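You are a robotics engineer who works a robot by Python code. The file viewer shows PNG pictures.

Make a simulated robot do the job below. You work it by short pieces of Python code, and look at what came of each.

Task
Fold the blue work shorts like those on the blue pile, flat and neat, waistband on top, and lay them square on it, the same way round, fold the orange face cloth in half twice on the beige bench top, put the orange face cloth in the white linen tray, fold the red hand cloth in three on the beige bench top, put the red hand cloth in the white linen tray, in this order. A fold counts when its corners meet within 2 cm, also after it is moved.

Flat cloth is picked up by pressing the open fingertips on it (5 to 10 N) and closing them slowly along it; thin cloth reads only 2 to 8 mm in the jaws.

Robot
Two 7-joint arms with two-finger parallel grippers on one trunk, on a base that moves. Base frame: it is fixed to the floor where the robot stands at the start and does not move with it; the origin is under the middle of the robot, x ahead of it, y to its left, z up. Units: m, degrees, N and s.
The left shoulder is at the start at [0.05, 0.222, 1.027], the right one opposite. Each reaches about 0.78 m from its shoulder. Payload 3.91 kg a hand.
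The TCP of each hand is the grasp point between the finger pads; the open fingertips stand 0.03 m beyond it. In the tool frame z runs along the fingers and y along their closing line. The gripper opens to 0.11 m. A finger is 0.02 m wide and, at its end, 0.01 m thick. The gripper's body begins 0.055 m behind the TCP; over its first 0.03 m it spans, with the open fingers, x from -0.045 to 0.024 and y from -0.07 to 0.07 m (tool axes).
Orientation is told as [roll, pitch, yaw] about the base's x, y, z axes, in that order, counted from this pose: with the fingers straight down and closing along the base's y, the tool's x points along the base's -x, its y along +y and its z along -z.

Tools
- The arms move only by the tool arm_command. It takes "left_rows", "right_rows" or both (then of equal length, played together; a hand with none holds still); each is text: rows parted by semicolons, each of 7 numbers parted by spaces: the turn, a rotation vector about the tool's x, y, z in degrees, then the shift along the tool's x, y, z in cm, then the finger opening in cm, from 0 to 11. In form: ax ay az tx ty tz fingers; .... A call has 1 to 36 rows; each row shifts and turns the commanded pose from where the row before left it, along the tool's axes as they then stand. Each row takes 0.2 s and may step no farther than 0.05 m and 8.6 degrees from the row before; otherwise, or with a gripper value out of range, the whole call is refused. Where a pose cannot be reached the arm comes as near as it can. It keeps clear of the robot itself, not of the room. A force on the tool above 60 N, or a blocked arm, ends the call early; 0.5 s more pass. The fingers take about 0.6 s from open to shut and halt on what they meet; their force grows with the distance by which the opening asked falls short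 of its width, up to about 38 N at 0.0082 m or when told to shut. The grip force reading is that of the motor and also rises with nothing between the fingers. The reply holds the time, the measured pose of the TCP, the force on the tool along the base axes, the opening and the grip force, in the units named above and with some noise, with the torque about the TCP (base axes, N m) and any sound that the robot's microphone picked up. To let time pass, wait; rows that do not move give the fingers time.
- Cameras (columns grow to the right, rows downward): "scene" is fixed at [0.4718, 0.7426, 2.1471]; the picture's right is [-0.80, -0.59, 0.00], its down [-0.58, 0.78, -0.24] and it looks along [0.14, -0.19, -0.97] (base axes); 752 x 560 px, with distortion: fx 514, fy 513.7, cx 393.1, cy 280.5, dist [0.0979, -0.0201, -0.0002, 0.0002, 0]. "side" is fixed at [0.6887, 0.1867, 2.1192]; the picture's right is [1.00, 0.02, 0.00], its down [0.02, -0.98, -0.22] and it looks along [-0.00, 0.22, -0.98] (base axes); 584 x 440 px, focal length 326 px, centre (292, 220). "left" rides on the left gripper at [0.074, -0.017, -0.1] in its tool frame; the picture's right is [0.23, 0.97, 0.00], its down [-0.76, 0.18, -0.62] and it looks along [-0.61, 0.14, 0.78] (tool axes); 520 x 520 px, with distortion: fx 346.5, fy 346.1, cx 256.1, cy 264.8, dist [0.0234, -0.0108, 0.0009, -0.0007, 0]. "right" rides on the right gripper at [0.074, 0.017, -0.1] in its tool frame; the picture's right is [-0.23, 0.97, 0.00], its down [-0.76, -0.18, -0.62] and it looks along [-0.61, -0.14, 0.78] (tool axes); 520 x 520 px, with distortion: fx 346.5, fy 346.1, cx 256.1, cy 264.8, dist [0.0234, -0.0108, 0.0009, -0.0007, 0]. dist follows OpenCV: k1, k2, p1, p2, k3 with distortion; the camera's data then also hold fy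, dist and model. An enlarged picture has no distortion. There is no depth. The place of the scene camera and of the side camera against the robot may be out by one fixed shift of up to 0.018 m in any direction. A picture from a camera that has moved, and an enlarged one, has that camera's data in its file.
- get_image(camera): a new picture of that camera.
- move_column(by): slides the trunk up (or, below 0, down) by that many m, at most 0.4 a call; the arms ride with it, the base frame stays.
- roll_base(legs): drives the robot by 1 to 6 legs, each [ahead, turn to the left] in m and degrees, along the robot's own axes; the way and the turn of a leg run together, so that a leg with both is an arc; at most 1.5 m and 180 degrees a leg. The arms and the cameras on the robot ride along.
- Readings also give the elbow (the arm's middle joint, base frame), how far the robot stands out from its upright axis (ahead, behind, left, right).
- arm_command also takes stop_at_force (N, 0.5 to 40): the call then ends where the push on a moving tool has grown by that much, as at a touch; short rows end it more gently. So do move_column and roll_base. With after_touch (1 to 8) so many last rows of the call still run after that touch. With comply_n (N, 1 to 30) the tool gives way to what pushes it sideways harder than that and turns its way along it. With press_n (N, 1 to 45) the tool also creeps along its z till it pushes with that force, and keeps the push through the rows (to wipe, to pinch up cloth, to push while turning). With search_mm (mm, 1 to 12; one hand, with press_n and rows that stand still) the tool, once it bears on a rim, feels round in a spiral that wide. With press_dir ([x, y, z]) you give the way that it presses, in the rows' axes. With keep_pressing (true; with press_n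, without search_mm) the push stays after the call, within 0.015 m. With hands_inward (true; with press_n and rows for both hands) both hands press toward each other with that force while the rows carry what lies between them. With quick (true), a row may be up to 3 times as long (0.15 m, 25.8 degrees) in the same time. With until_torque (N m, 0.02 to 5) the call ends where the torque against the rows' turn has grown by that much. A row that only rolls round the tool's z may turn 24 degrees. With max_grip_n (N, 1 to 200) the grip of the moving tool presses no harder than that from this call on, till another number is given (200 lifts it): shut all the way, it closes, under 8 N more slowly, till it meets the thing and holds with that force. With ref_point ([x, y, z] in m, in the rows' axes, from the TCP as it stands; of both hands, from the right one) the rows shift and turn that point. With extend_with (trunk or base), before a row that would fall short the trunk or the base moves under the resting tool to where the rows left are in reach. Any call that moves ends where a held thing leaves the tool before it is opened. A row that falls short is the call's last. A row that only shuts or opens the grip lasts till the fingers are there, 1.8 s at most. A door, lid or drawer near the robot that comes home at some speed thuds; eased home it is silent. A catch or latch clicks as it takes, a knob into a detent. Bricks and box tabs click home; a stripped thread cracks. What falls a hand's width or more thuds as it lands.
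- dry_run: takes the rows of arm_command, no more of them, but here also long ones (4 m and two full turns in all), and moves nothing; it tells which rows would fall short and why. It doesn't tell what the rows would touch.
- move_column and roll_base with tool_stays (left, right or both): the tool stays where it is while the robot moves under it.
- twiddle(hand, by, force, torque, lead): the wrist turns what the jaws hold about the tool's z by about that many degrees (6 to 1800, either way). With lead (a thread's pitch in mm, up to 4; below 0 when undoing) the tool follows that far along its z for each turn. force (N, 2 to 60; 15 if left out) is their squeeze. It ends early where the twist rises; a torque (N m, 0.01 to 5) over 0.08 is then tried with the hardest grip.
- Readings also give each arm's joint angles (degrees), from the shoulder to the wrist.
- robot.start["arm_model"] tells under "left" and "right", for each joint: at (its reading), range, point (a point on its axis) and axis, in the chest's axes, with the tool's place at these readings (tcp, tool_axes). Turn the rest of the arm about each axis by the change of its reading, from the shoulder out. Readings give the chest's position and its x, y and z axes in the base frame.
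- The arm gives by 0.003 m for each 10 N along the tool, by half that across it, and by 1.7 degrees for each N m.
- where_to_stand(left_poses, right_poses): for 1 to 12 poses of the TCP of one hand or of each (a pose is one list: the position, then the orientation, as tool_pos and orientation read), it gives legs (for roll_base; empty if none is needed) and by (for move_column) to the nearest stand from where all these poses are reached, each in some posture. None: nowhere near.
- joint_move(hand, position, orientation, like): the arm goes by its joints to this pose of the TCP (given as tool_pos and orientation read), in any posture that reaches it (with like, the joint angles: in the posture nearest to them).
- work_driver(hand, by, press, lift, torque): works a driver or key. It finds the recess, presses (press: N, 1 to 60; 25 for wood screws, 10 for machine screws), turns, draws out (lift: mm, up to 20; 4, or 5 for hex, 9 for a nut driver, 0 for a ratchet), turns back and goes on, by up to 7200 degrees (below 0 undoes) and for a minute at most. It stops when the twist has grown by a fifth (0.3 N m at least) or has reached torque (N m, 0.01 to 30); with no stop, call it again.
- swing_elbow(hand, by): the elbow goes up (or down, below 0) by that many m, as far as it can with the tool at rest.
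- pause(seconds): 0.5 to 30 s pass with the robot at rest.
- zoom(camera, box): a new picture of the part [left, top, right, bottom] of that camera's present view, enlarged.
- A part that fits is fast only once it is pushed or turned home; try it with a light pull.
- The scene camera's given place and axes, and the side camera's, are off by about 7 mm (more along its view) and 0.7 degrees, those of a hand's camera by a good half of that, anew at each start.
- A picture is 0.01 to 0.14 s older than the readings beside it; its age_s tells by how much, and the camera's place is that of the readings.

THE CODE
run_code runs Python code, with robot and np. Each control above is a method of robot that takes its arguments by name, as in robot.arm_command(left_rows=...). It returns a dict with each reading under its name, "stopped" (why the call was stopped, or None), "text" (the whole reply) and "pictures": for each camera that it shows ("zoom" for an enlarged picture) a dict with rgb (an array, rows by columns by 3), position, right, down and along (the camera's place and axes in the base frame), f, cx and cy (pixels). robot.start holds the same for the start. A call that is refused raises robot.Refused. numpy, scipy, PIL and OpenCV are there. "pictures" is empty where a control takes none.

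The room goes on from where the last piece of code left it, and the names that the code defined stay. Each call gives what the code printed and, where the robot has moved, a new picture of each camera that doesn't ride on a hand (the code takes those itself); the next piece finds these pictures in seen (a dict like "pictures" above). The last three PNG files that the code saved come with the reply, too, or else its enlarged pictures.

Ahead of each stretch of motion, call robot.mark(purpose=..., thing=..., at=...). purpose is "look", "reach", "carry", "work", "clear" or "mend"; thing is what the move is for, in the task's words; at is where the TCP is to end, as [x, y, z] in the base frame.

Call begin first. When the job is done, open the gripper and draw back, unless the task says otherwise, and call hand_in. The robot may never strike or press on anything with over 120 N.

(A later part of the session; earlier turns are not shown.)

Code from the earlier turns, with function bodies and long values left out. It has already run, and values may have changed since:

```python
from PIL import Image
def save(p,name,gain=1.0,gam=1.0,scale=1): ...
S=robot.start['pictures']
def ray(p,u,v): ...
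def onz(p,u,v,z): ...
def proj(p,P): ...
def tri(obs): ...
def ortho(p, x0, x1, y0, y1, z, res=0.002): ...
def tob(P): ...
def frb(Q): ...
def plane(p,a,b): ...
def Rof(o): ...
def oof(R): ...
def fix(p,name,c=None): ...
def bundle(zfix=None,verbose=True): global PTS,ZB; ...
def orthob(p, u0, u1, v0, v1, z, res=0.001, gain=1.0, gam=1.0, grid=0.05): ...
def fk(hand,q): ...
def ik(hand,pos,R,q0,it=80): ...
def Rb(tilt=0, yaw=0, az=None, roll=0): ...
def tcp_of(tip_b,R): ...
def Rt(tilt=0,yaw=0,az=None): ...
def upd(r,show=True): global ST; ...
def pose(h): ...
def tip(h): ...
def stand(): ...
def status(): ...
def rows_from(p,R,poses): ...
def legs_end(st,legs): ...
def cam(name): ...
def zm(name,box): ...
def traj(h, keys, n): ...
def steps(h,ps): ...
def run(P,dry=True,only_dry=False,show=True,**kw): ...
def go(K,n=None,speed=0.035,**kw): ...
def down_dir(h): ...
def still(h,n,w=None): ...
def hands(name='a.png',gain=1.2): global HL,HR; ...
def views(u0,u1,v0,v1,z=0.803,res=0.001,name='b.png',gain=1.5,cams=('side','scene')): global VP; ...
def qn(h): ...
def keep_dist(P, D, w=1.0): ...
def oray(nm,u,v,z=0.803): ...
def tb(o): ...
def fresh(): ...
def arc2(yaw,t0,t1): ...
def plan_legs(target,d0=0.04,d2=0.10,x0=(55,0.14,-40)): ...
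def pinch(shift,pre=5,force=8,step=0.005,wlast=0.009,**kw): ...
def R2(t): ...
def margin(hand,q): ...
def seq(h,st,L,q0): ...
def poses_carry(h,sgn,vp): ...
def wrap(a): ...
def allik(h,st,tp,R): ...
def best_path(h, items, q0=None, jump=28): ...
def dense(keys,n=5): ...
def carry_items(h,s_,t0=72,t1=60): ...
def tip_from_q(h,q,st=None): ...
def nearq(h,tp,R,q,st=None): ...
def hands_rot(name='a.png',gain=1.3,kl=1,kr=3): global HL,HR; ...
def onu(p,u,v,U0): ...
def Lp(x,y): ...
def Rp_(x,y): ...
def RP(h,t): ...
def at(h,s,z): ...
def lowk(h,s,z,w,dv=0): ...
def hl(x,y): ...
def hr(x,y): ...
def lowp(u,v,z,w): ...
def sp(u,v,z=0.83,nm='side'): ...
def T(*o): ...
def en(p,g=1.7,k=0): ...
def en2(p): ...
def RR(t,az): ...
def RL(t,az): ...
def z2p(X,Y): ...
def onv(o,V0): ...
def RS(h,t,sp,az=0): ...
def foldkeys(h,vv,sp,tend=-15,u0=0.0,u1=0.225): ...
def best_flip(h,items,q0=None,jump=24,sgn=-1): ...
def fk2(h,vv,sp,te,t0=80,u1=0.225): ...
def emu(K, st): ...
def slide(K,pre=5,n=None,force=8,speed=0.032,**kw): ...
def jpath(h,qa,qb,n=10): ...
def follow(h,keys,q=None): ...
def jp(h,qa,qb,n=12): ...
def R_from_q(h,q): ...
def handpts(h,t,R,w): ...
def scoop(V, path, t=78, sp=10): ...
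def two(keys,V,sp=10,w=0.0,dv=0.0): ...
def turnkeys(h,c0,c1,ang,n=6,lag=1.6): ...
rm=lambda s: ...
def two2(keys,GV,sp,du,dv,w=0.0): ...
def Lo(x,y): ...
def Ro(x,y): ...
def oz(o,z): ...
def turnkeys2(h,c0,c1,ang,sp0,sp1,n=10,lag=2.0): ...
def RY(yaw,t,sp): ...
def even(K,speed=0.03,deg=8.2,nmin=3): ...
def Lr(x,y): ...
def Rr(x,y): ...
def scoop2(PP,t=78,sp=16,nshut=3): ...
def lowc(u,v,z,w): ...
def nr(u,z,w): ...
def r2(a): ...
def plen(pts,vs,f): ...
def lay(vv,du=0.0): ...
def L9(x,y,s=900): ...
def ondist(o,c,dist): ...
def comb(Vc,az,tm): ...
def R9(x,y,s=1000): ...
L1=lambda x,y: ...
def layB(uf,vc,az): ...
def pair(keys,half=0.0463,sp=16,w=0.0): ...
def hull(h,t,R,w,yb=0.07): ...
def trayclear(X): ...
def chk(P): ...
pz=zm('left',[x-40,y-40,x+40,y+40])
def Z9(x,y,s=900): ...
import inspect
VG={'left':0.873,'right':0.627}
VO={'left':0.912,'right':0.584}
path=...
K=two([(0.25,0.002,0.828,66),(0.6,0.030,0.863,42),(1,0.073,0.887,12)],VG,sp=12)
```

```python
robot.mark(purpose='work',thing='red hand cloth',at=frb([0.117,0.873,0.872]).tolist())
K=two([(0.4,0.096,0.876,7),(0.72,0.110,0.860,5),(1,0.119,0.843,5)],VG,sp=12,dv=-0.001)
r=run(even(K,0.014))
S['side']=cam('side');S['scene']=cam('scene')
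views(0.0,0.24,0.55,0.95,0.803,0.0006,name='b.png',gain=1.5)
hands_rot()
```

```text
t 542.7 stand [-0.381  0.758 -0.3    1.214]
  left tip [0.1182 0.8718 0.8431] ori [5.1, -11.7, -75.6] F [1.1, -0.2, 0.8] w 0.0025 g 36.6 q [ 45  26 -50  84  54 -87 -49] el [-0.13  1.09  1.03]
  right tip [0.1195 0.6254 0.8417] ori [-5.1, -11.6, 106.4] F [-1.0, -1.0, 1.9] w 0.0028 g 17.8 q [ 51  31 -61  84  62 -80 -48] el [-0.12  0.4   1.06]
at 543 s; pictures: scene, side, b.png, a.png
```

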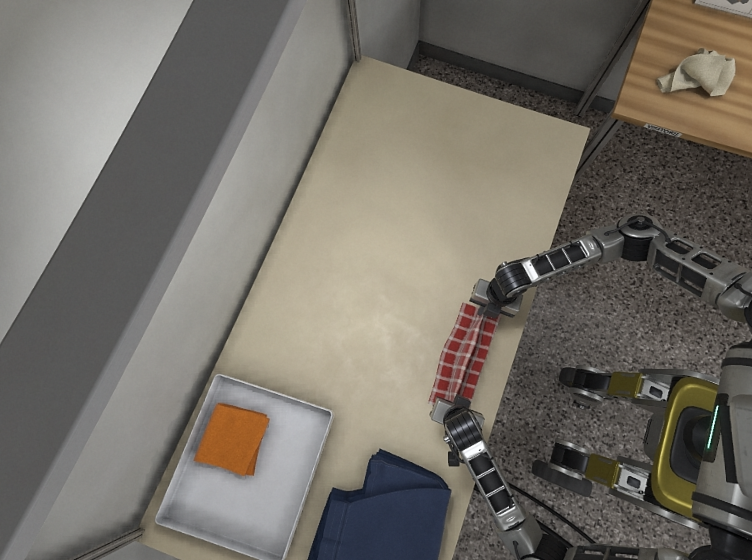

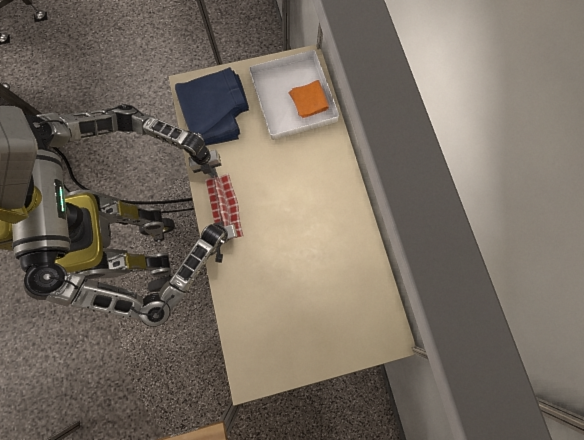

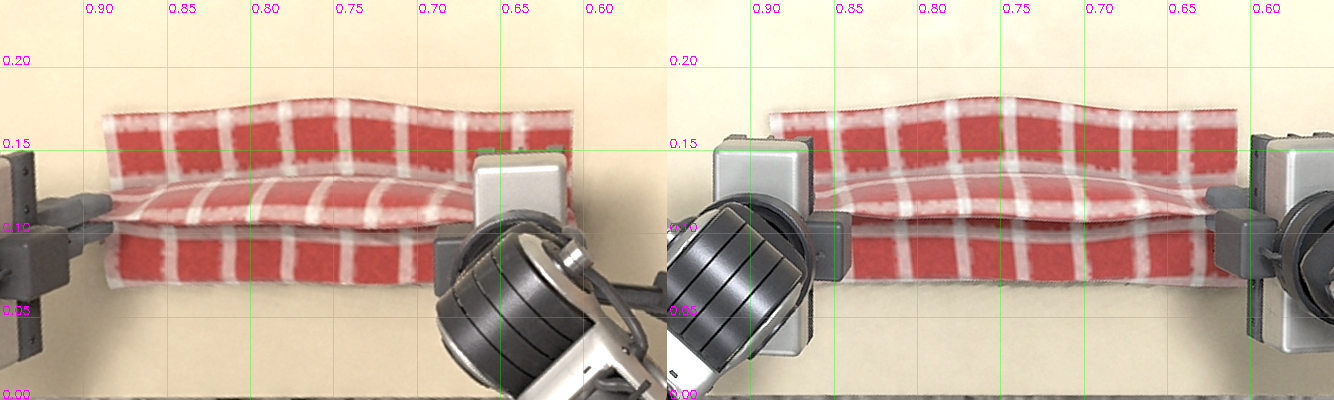

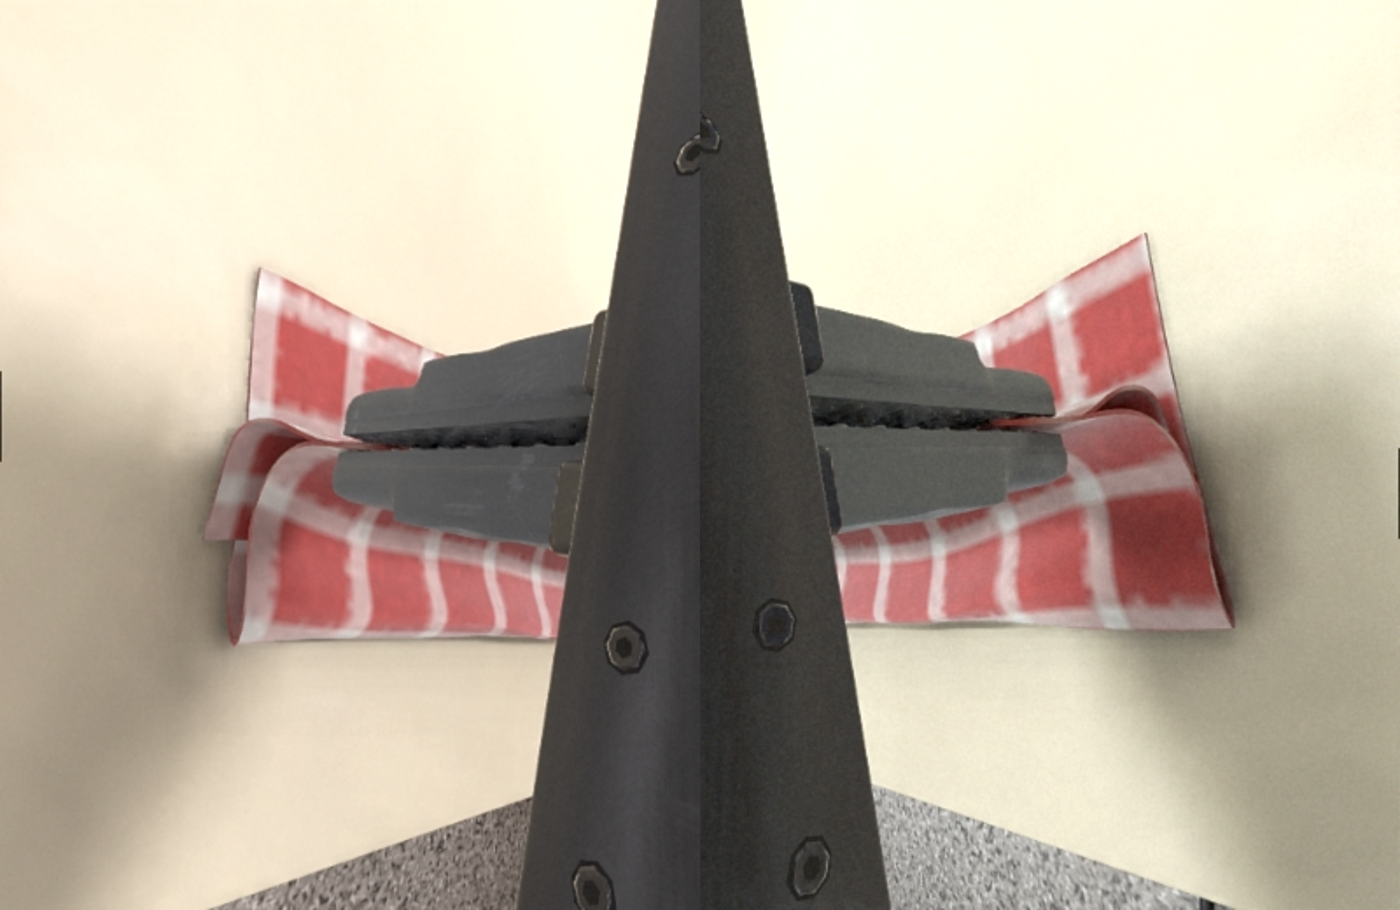

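```python
print('L inner corner',oz(Lr(205,540),0.803),'nose',onv(Lr(235,643),0.884),'far',oz(Lr(259,268),0.802))
print('R nose',onv(Rr(1234,628),0.604),'far',oz(Rr(1146,234),0.802))
for nm,f,vs,pts in [('L inner',Lr,0.891,[(205,540),(216,490),(230,445),(245,425),(270,420),(300,428),(330,440),(350,445),(388,447)]),
                    ('L outer',Lr,0.885,[(259,268),(248,415),(232,545),(228,610),(235,643),(243,610),(250,540),(262,485),(285,452),(310,444),(350,447),(388,447)]),
                    ('R outer',Rr,0.605,[(1146,234),(1180,420),(1205,510),(1228,595),(1234,628),(1222,600),(1205,520),(1185,455),(1155,418),(1120,409),(1060,420),(990,424)])]:
    Q,s=plen(pts,[vs]*len(pts),f);print(nm);print(np.c_[Q,s].round(4))
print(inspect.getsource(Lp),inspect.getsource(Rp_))
a=Lp(150,380);b=Lp(420,680);zl=zm('left',[min(a[0],b[0]),min(a[1],b[1]),max(a[0],b[0]),max(a[1],b[1])])
a=Rp_(1000,360);b=Rp_(1270,660);zr=zm('right',[min(a[0],b[0]),min(a[1],b[1]),max(a[0],b[0]),max(a[1],b[1])])
A_=en(zl,1.3,1);B_=en(zr,1.3,3);hh=min(A_.shape[0],B_.shape[0])
Image.fromarray(np.hstack([A_[:hh],B_[:hh]])).save('c.png');print(A_.shape,B_.shape)
```

```text
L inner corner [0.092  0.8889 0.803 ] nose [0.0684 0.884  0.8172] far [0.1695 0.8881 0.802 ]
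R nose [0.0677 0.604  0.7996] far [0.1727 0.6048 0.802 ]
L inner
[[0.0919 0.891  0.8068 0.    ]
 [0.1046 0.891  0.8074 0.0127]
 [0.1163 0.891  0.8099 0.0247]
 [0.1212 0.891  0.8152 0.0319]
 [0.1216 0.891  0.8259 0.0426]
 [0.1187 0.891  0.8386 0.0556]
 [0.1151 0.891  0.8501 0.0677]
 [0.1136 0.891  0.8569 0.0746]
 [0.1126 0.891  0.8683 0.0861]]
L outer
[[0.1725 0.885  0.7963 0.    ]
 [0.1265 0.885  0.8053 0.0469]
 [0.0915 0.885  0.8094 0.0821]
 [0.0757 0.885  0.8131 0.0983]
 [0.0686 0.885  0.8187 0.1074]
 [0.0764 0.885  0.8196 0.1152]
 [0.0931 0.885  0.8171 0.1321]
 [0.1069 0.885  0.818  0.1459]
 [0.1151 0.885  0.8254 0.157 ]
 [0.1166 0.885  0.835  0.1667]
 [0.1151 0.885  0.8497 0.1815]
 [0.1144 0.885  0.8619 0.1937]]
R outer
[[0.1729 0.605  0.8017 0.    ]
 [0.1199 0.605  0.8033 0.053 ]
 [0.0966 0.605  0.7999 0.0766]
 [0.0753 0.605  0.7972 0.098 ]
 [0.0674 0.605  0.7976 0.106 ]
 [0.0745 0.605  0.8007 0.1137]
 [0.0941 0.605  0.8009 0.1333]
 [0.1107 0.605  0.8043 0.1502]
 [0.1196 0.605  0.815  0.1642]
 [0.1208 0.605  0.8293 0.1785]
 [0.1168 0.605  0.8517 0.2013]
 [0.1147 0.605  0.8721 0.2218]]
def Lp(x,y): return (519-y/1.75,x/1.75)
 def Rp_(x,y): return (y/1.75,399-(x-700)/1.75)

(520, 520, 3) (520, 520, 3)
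at 543 s; pictures: c.png
```

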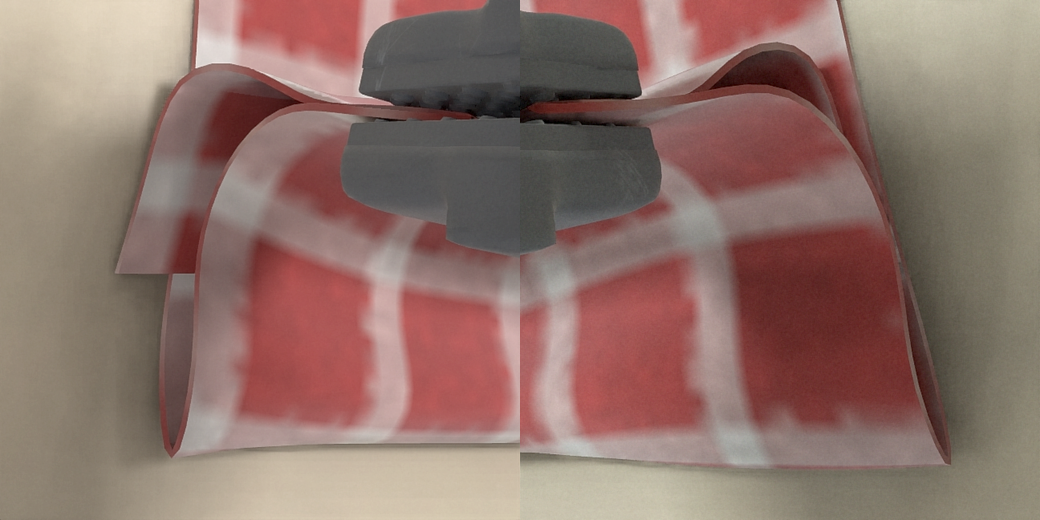

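```python
robot.mark(purpose='mend',thing='red hand cloth',at=frb([0.079,0.872,0.895]).tolist())
V2={'left':0.872,'right':0.626}
K=two([(0.25,0.103,0.866,5),(0.5,0.080,0.882,7),(0.68,0.067,0.882,8),(0.84,0.071,0.874,8),(1,0.081,0.865,7)],V2,sp=12)
r=run(even(K,0.011))
S['side']=cam('side');S['scene']=cam('scene')
views(0.0,0.24,0.55,0.95,0.803,0.0006,name='b.png',gain=1.5)
hands_rot()
def hz(lb,rb,name='c.png',g=1.3):
    global zl,zr
    a=Lp(*lb[:2]);b=Lp(*lb[2:]);zl=zm('left',[min(a[0],b[0]),min(a[1],b[1]),max(a[0],b[0]),max(a[1],b[1])])
    a=Rp_(*rb[:2]);b=Rp_(*rb[2:]);zr=zm('right',[min(a[0],b[0]),min(a[1],b[1]),max(a[0],b[0]),max(a[1],b[1])])
    Image.fromarray(np.hstack([en(zl,g,1),en(zr,g,3)])).save(name)
hz((140,360,420,640),(1020,340,1300,620))
```

```text
t 545.3 stand [-0.381  0.758 -0.3    1.214]
  left tip [0.0816 0.8727 0.8647] ori [7.2, -12.2, -75.9] F [-0.5, 0.2, 1.1] w 0.0025 g 37.2 q [ 41  31 -49  98  53 -90 -43] el [-0.15  1.12  1.02]
  right tip [0.0808 0.626  0.8656] ori [-7.0, -12.0, 106.7] F [-0.1, 1.2, 0.8] w 0.0028 g 17.7 q [ 49  37 -60  98  61 -83 -40] el [-0.14  0.37  1.06]
at 545 s; pictures: scene, side, b.png, a.png, c.png
```

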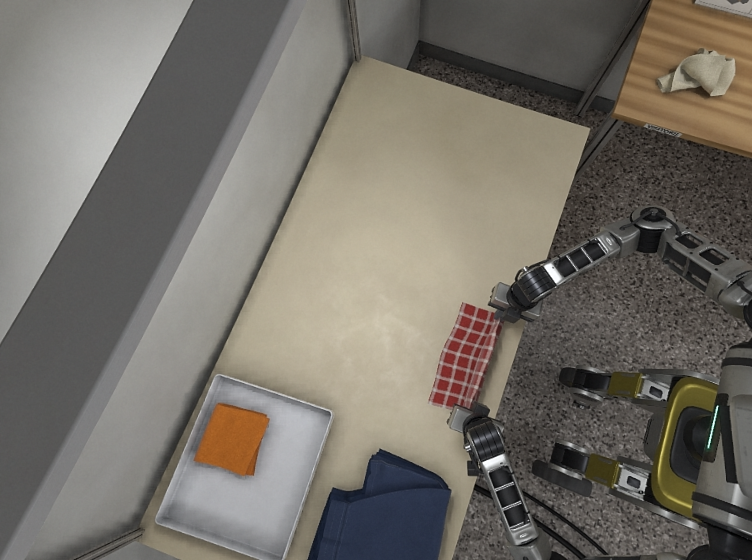

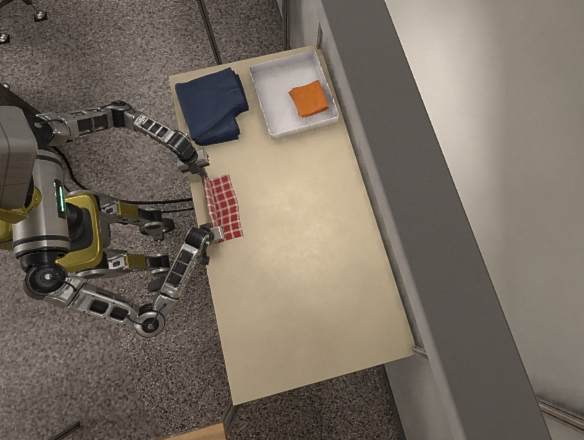

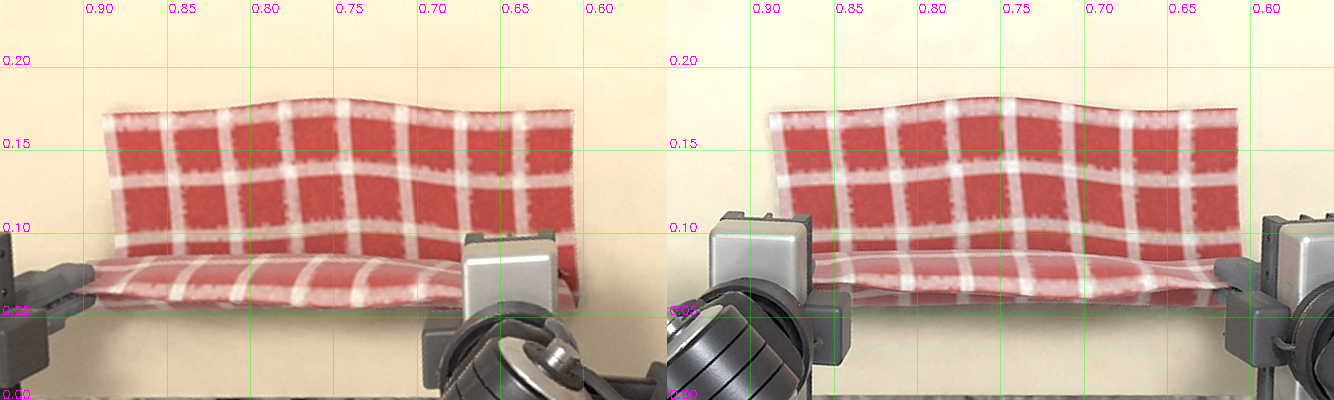

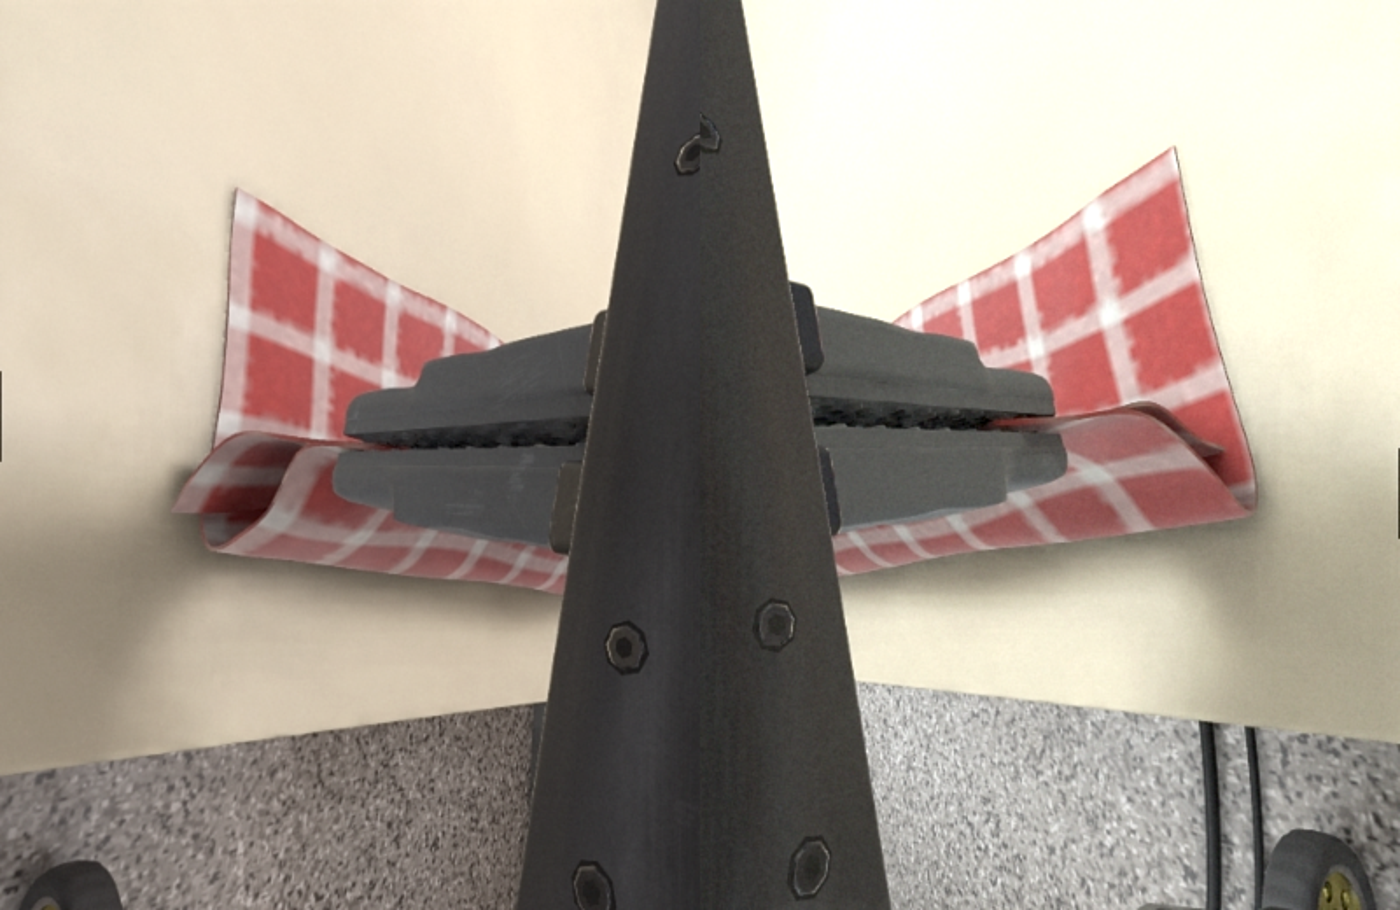

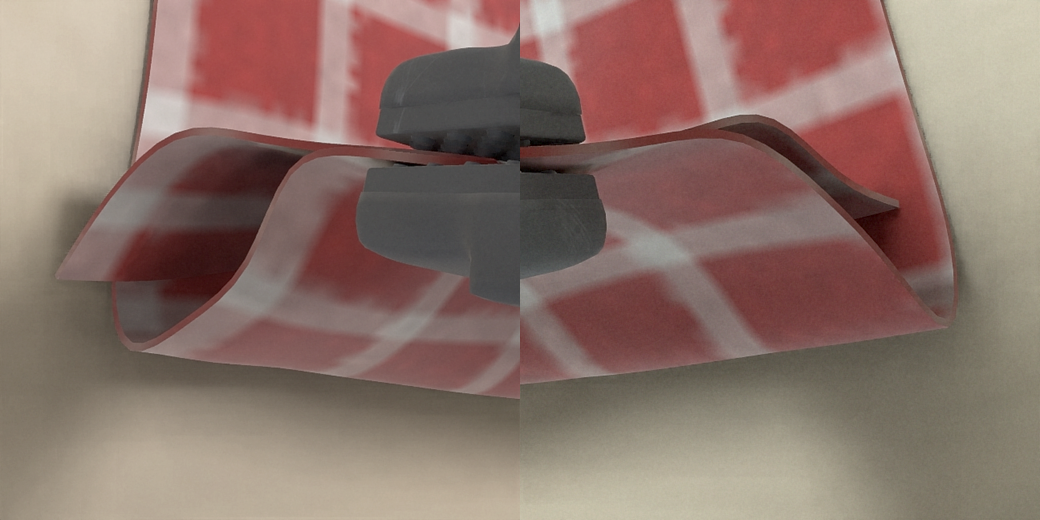

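```python
print('L inner corner',oz(Lr(172,511),0.803),oz(Lr(172,511),0.808),'edge cross',oz(Lr(203,513),0.803),'nose',onv(Lr(213,549),0.884),'far',oz(Lr(236,188),0.802))
print('R inner',oz(Rr(1222,453),0.803),oz(Rr(1222,453),0.808),'nose',onv(Rr(1253,514),0.604),'far',oz(Rr(1175,147),0.802))
```

```text
L inner corner [0.0647 0.8893 0.803 ] [0.0642 0.8917 0.808 ] edge cross [0.0656 0.8802 0.803 ] nose [0.055  0.884  0.8185] far [0.1698 0.8881 0.802 ]
R inner [0.0756 0.6082 0.803 ] [0.0748 0.6059 0.808 ] nose [0.0577 0.604  0.8014] far [0.1727 0.6048 0.802 ]
at 545 s; pictures: none, as the robot has not moved
```

```python
robot.mark(purpose='work',thing='red hand cloth',at=frb([0.125,0.872,0.867]).tolist())
K={}
for h,d in(('left',0.0),('right',0.003)):
    K[h]=[(0.35,[0.096+d/3,V2[h],0.854],RS(h,6,12),0.0),(0.68,[0.111+d*2/3,V2[h],0.845],RS(h,6,12),0.0),(1,[0.1255+d,V2[h],0.837],RS(h,7,12),0.0)]
r=run(even(K,0.011))
S['side']=cam('side');S['scene']=cam('scene')
views(0.0,0.24,0.55,0.95,0.803,0.0006,name='b.png',gain=1.5)
hands_rot()
hz((150,380,450,680),(970,360,1270,660))
```

```text
t 547.1 stand [-0.381  0.758 -0.3    1.214]
  left tip [0.1255 0.8718 0.8368] ori [6.8, -11.5, -76.4] F [-0.4, -0.1, 0.2] w 0.0025 g 36.6 q [ 44  25 -50  83  52 -85 -50] el [-0.13  1.09  1.03]
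  right tip [0.1286 0.6263 0.8373] ori [-7.3, -11.9, 107.1] F [-0.6, -0.6, 0.0] w 0.0028 g 17.5 q [ 51  31 -61  83  61 -78 -49] el [-0.12  0.4   1.05]
at 547 s; pictures: scene, side, b.png, a.png, c.png
```

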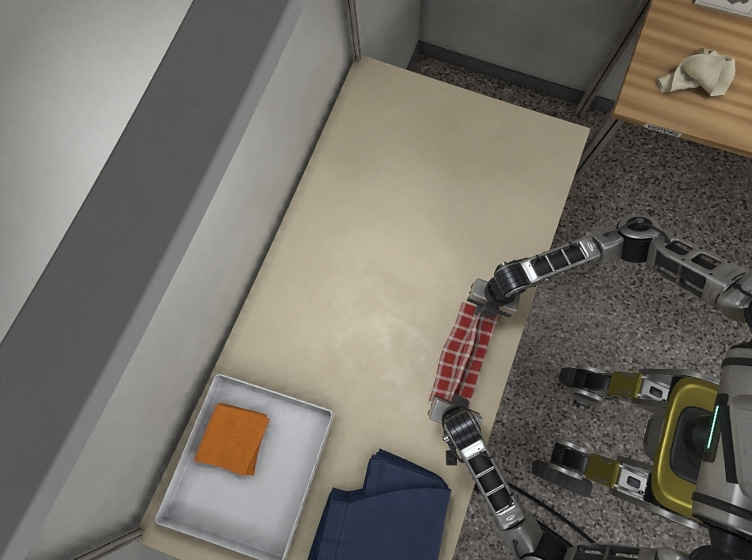

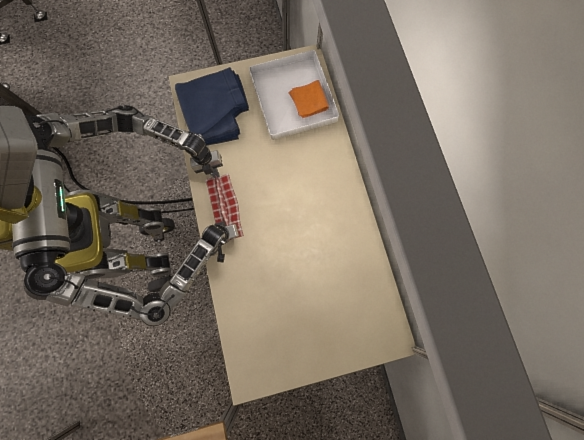

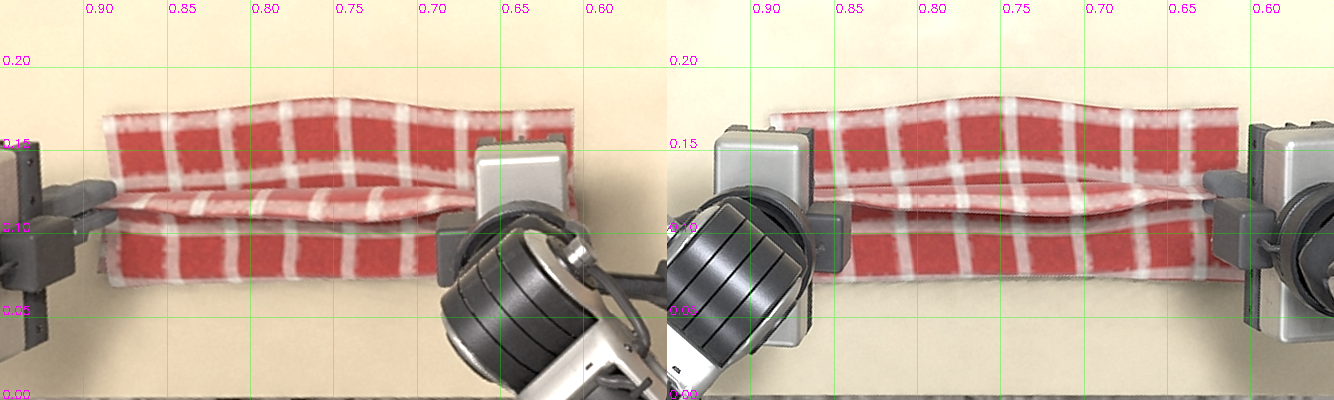

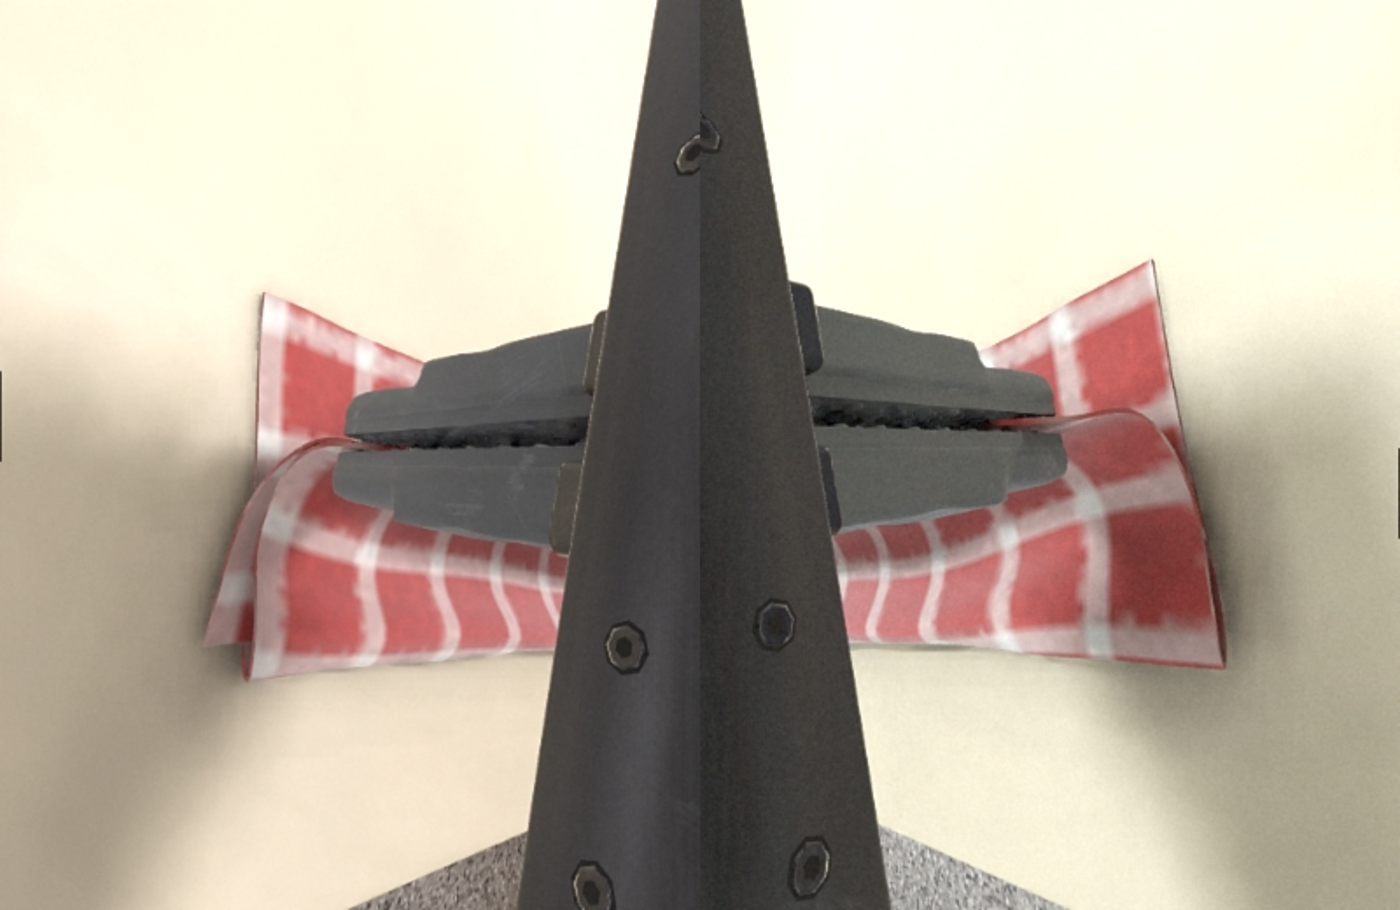

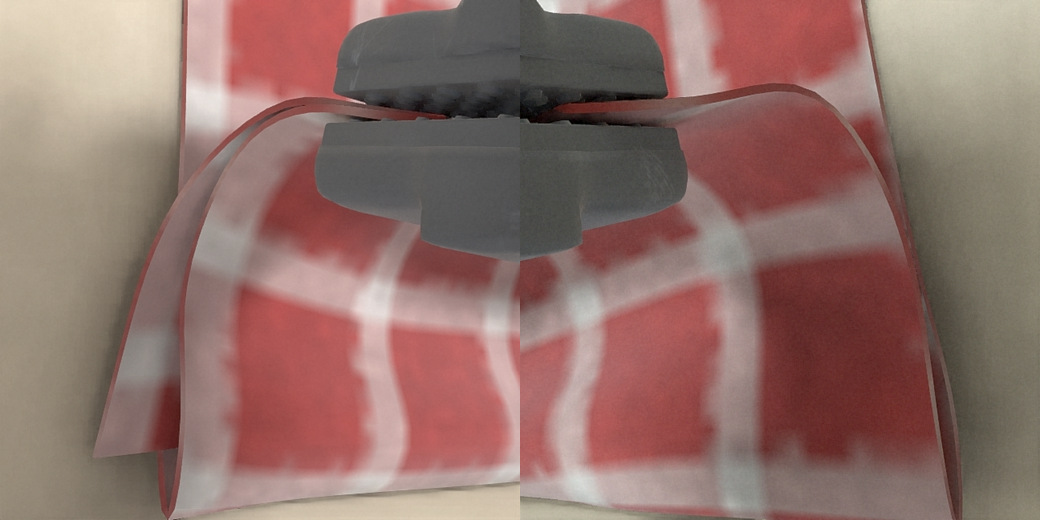

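```python
print('L inner corner',oz(Lr(204,645),0.804),'nose',oz(Lr(248,681),0.808),onv(Lr(248,681),0.883),'far',oz(Lr(264,293),0.802))
print('R nose',oz(Rr(1225,667),0.807),onv(Rr(1225,667),0.604),'far',oz(Rr(1153,260),0.802))
```

```text
L inner corner [0.0754 0.8889 0.804 ] nose [0.0672 0.878  0.808 ] [0.0686 0.883  0.8155] far [0.1692 0.8875 0.802 ]
R nose [0.0718 0.6013 0.807 ] [0.071  0.604  0.8019] far [0.1738 0.6039 0.802 ]
at 547 s; pictures: none, as the robot has not moved
```

```python
robot.mark(purpose='work',thing='red hand cloth',at=frb([0.17,0.872,0.895]).tolist())
P={}
for h,d in(('left',0.0),('right',0.003)):
    def ps(u,z,t,w): 
        R=RS(h,t,12);return (tcp_of(np.array([u+d,V2[h],z]),R),R,w)
    P[h]=[ps(0.129,0.833,10,0.0),ps(0.1315,0.829,12,0.0),ps(0.1315,0.829,12,0.022),
          ps(0.138,0.832,16,0.036),ps(0.150,0.836,20,0.052),ps(0.163,0.840,24,0.060),ps(0.175,0.845,26,0.064),ps(0.180,0.856,24,0.060),ps(0.174,0.870,18,0.052)]
r=run(P)
S['side']=cam('side');S['scene']=cam('scene')
views(0.0,0.24,0.55,0.95,0.803,0.0006,name='b.png',gain=1.5)
hands_rot()
```

```text
t 549.8 stand [-0.381  0.758 -0.3    1.214]
  left tip [0.1732 0.8723 0.8707] ori [18.6, -11.7, -78.2] F [2.2, 0.8, -1.1] w 0.0515 g 0.1 q [ 47  26 -49  84  47 -79 -51] el [-0.12  1.09  1.03]
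  right tip [0.1765 0.6251 0.8704] ori [-18.2, -11.5, 109.1] F [0.5, 0.9, -1.1] w 0.0517 g 0.0 q [ 53  30 -60  83  55 -73 -49] el [-0.11  0.4   1.06]
at 550 s; pictures: scene, side, b.png, a.png
```

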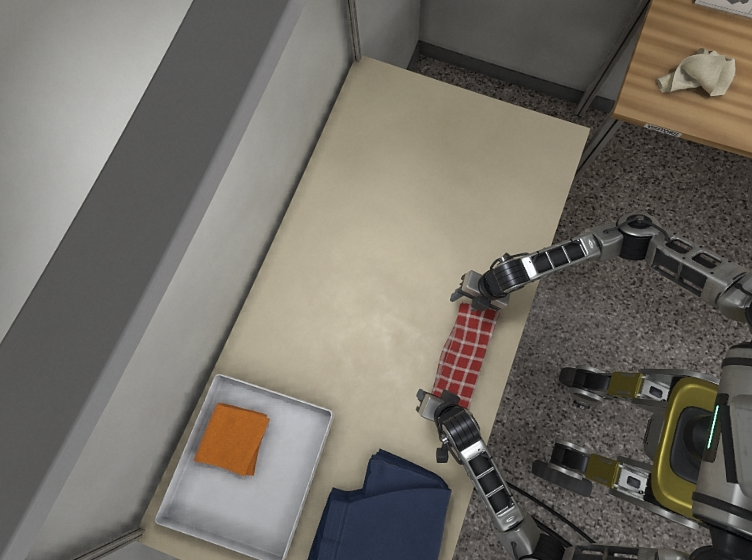

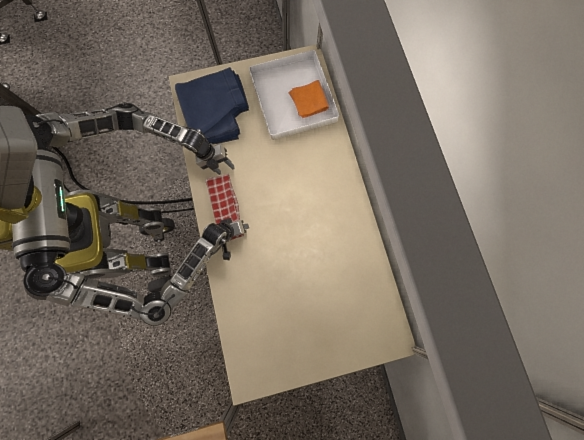

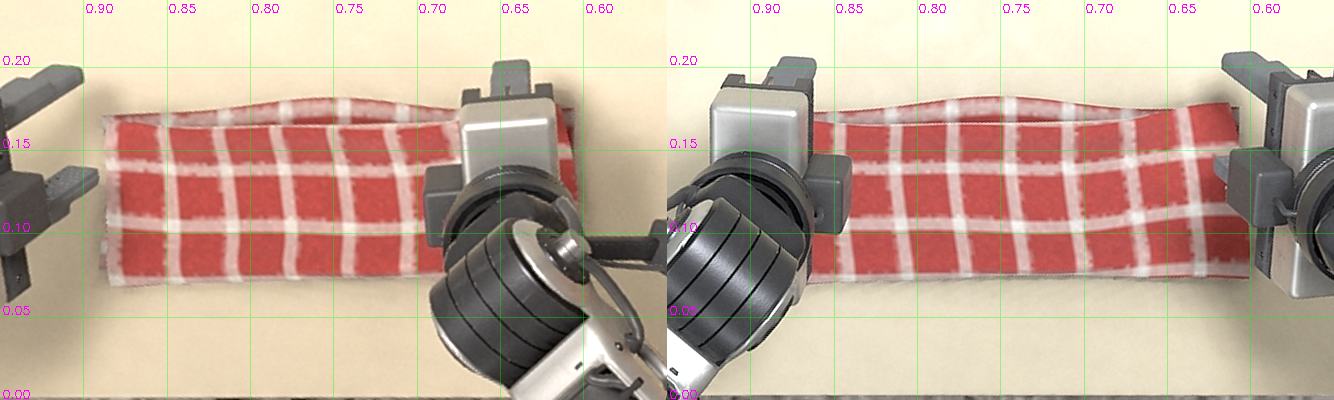

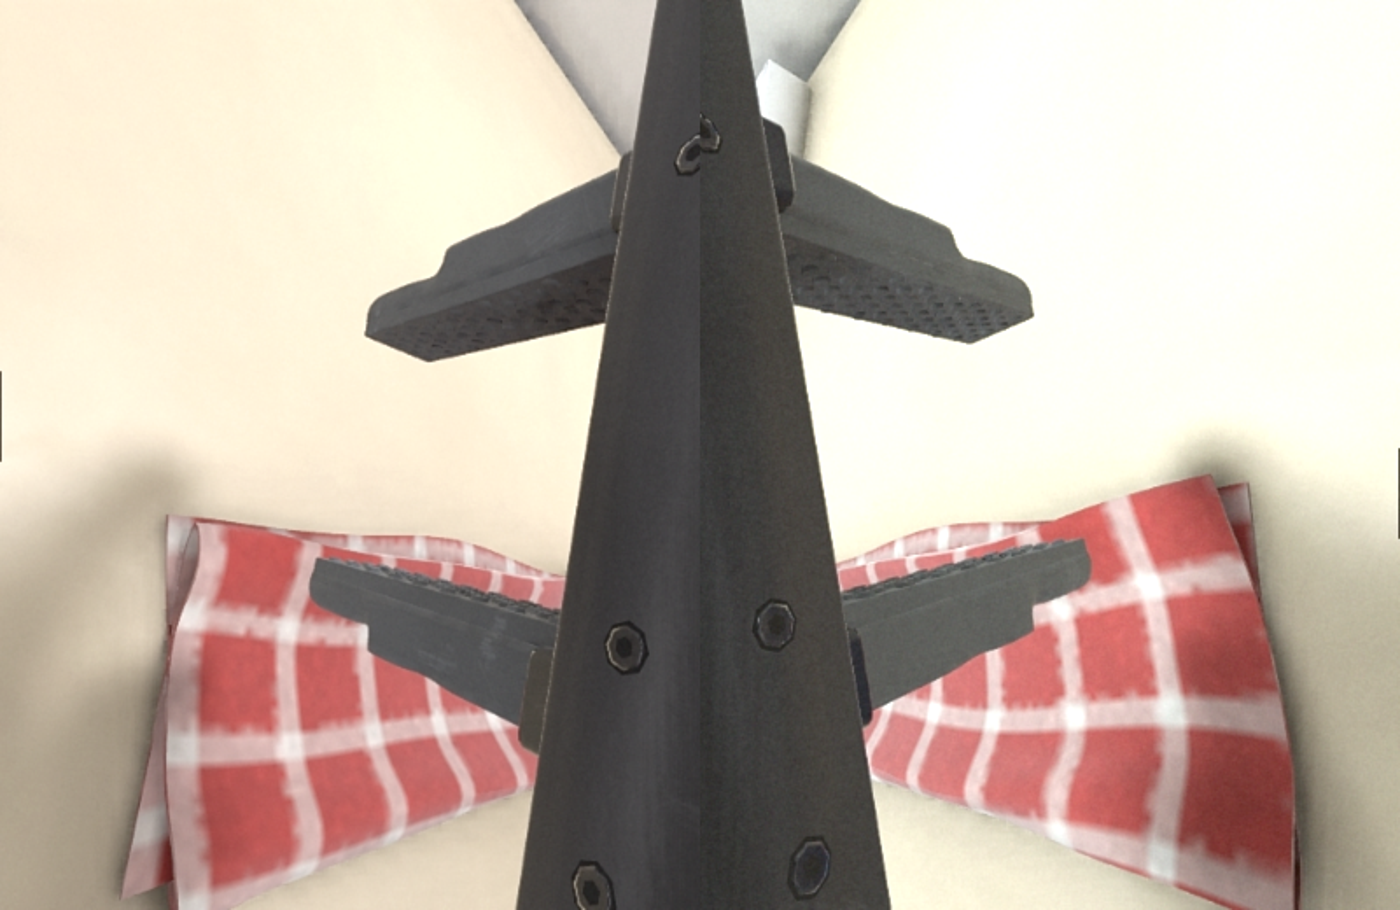

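```python
hz((60,480,490,910),(1000,450,1399,909),name='c.png')
pz=fix(zm('scene',[455,290,510,330]),'scene');Image.fromarray(en(pz,1.7)).save('b.png')
print('R nose',T(Rr(1210,475),sp(0.179,0.614,0.803,'scene')),'far',T(Rr(1249,484),sp(0.176,0.607,0.803,'scene')))
print('R line .183',T(Rr(1247,573),sp(0.1505,0.604,0.803,'scene')),'.1475',T(Rr(1283,718),sp(0.113,0.600,0.803,'scene')))
print('L nose',T(Lr(196,523),sp(0.167,0.884,0.803,'side')),'far',T(Lr(166,516),sp(0.171,0.888,0.803,'side')),'inner',oz(Lr(122,897),0.804))
```

```text
Traceback (most recent call last):
  File "code231", line 1, in <module>
    hz((60,480,490,910),(1000,450,1399,909),name='c.png')
    ~~^^^^^^^^^^^^^^^^^^^^^^^^^^^^^^^^^^^^^^^^^^^^^^^^^^^
  File "code226", line 10, in hz
    a=Lp(*lb[:2]);b=Lp(*lb[2:]);zl=zm('left',[min(a[0],b[0]),min(a[1],b[1]),max(a[0],b[0]),max(a[1],b[1])])
                                   ~~^^^^^^^^^^^^^^^^^^^^^^^^^^^^^^^^^^^^^^^^^^^^^^^^^^^^^^^^^^^^^^^^^^^^^^
  File "code13", line 3, in zm
    def zm(name,box): return robot.zoom(camera=name,box=[int(round(x)) for x in box])['pictures']['zoom']
                             ~~~~~~~~~~^^^^^^^^^^^^^^^^^^^^^^^^^^^^^^^^^^^^^^^^^^^^^^
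Refused: -1 is not a number from 0 to 520
at 550 s; pictures: none, as the robot has not moved
```

```python
hz((60,480,488,907),(960,455,1398,907),name='c.png')
pz=fix(zm('scene',[445,285,510,335]),'scene');Image.fromarray(en(pz,1.7)).save('b.png')
print('R nose',T(Rr(1210,475),sp(0.179,0.614,0.803,'scene')),'far',T(Rr(1249,484),sp(0.176,0.607,0.803,'scene')))
print('R line .183',T(Rr(1247,573),sp(0.1505,0.604,0.803,'scene')),'.1475',T(Rr(1283,718),sp(0.113,0.600,0.803,'scene')))
print('L nose',T(Lr(196,523),sp(0.167,0.884,0.803,'side')),'far',T(Lr(166,516),sp(0.171,0.888,0.803,'side')),'inner',oz(Lr(122,897),0.804))
```

```text
R nose (array([0.1791, 0.614 , 0.8032]), [0.0001, 0.0001]) far (array([0.1759, 0.6057, 0.7979]), [0.0001, 0.0001])
R line .183 (array([0.1503, 0.6049, 0.8062]), [0.0005, 0.0005]) .1475 (array([0.1144, 0.6006, 0.8058]), [0.0011, 0.0011])
L nose (array([0.1668, 0.882 , 0.8072]), [0.0007, 0.0007]) far (array([0.1697, 0.8881, 0.8014]), [0.0013, 0.0013]) inner [0.0773 0.8901 0.804 ]
at 550 s; pictures: c.png, b.png
```

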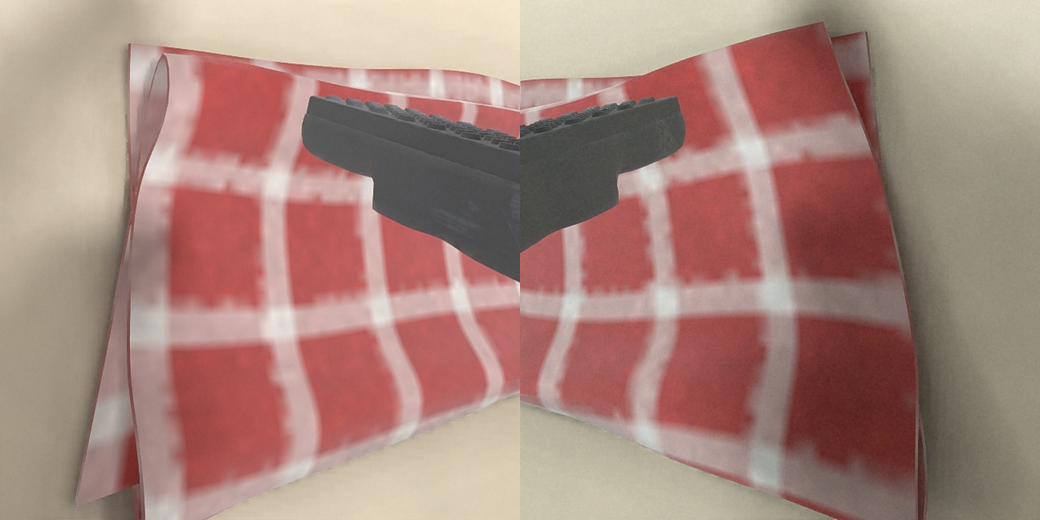

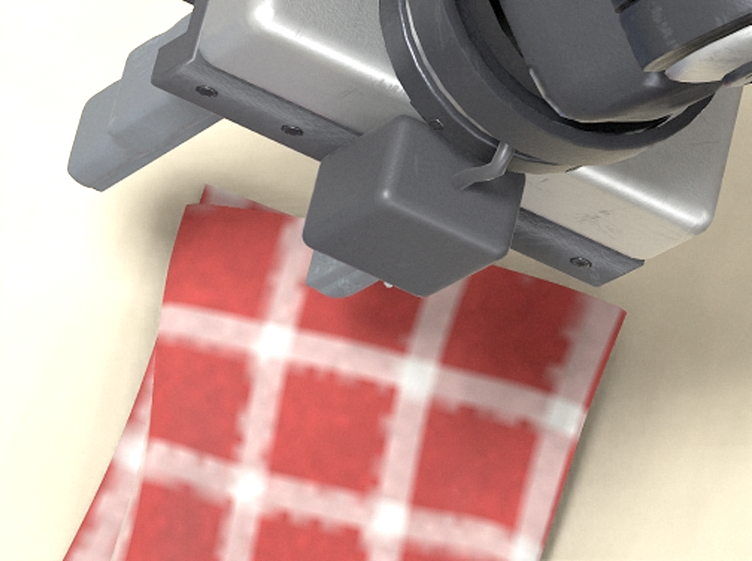

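```python
robot.mark(purpose='reach',thing='red hand cloth',at=frb([0.131,0.86,0.843]).tolist())
VV={'left':0.860,'right':0.637};U0={'left':0.131,'right':0.141}
K={h:[(0.6,[U0[h]+0.006,VV[h]+(0.003 if h=='left' else -0.003),0.842],RS(h,4,12),0.036),(1,[U0[h],VV[h],0.8145],RS(h,0,12),0.032)] for h in VV}
r=run(even(K,0.025))
robot.mark(purpose='work',thing='red hand cloth',at=frb([0.035,0.86,0.835]).tolist())
K={h:[(1,tip(h)+[d,0,0],RS(h,0,12,-2.0),0.032)] for h,d in(('left',-0.096),('right',-0.107))}
r=slide(K,pre=5,force=7)
print(r['stopped'])
S['side']=cam('side');S['scene']=cam('scene')
views(-0.08,0.16,0.55,0.95,0.803,0.0006,name='b.png',gain=1.5)
hands_rot()
```

```text
t 551.2 stand [-0.381  0.758 -0.3    1.214]
  left tip [0.1313 0.8592 0.8137] ori [-0.1, -11.8, -74.8] F [0.9, 1.4, 0.3] w 0.0336 g 0.2 q [ 47  19 -51  70  55 -86 -55] el [-0.11  1.06  1.03]
  right tip [0.141  0.6374 0.814 ] ori [-0.1, -11.9, 105.3] F [0.5, -0.5, 0.9] w 0.0317 g 0.1 q [ 54  23 -62  67  65 -80 -55] el [-0.1   0.44  1.06]
t 553.7 stand [-0.382  0.758 -0.3    1.214]
  left tip [0.037  0.8592 0.8045] ori [0.5, -12.4, -76.4] F [4.5, 0.4, 7.6] w 0.0315 g 0.0 q [ 35  29 -52  96  52 -87 -44] el [-0.17  1.11  1.  ]
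  right tip [0.0361 0.6379 0.8054] ori [-0.6, -12.2, 103.8] F [2.2, 0.7, 7.1] w 0.0315 g 0.1 q [ 42  36 -63  97  59 -80 -37] el [-0.16  0.37  1.03]
None
at 554 s; pictures: scene, side, b.png, a.png
```

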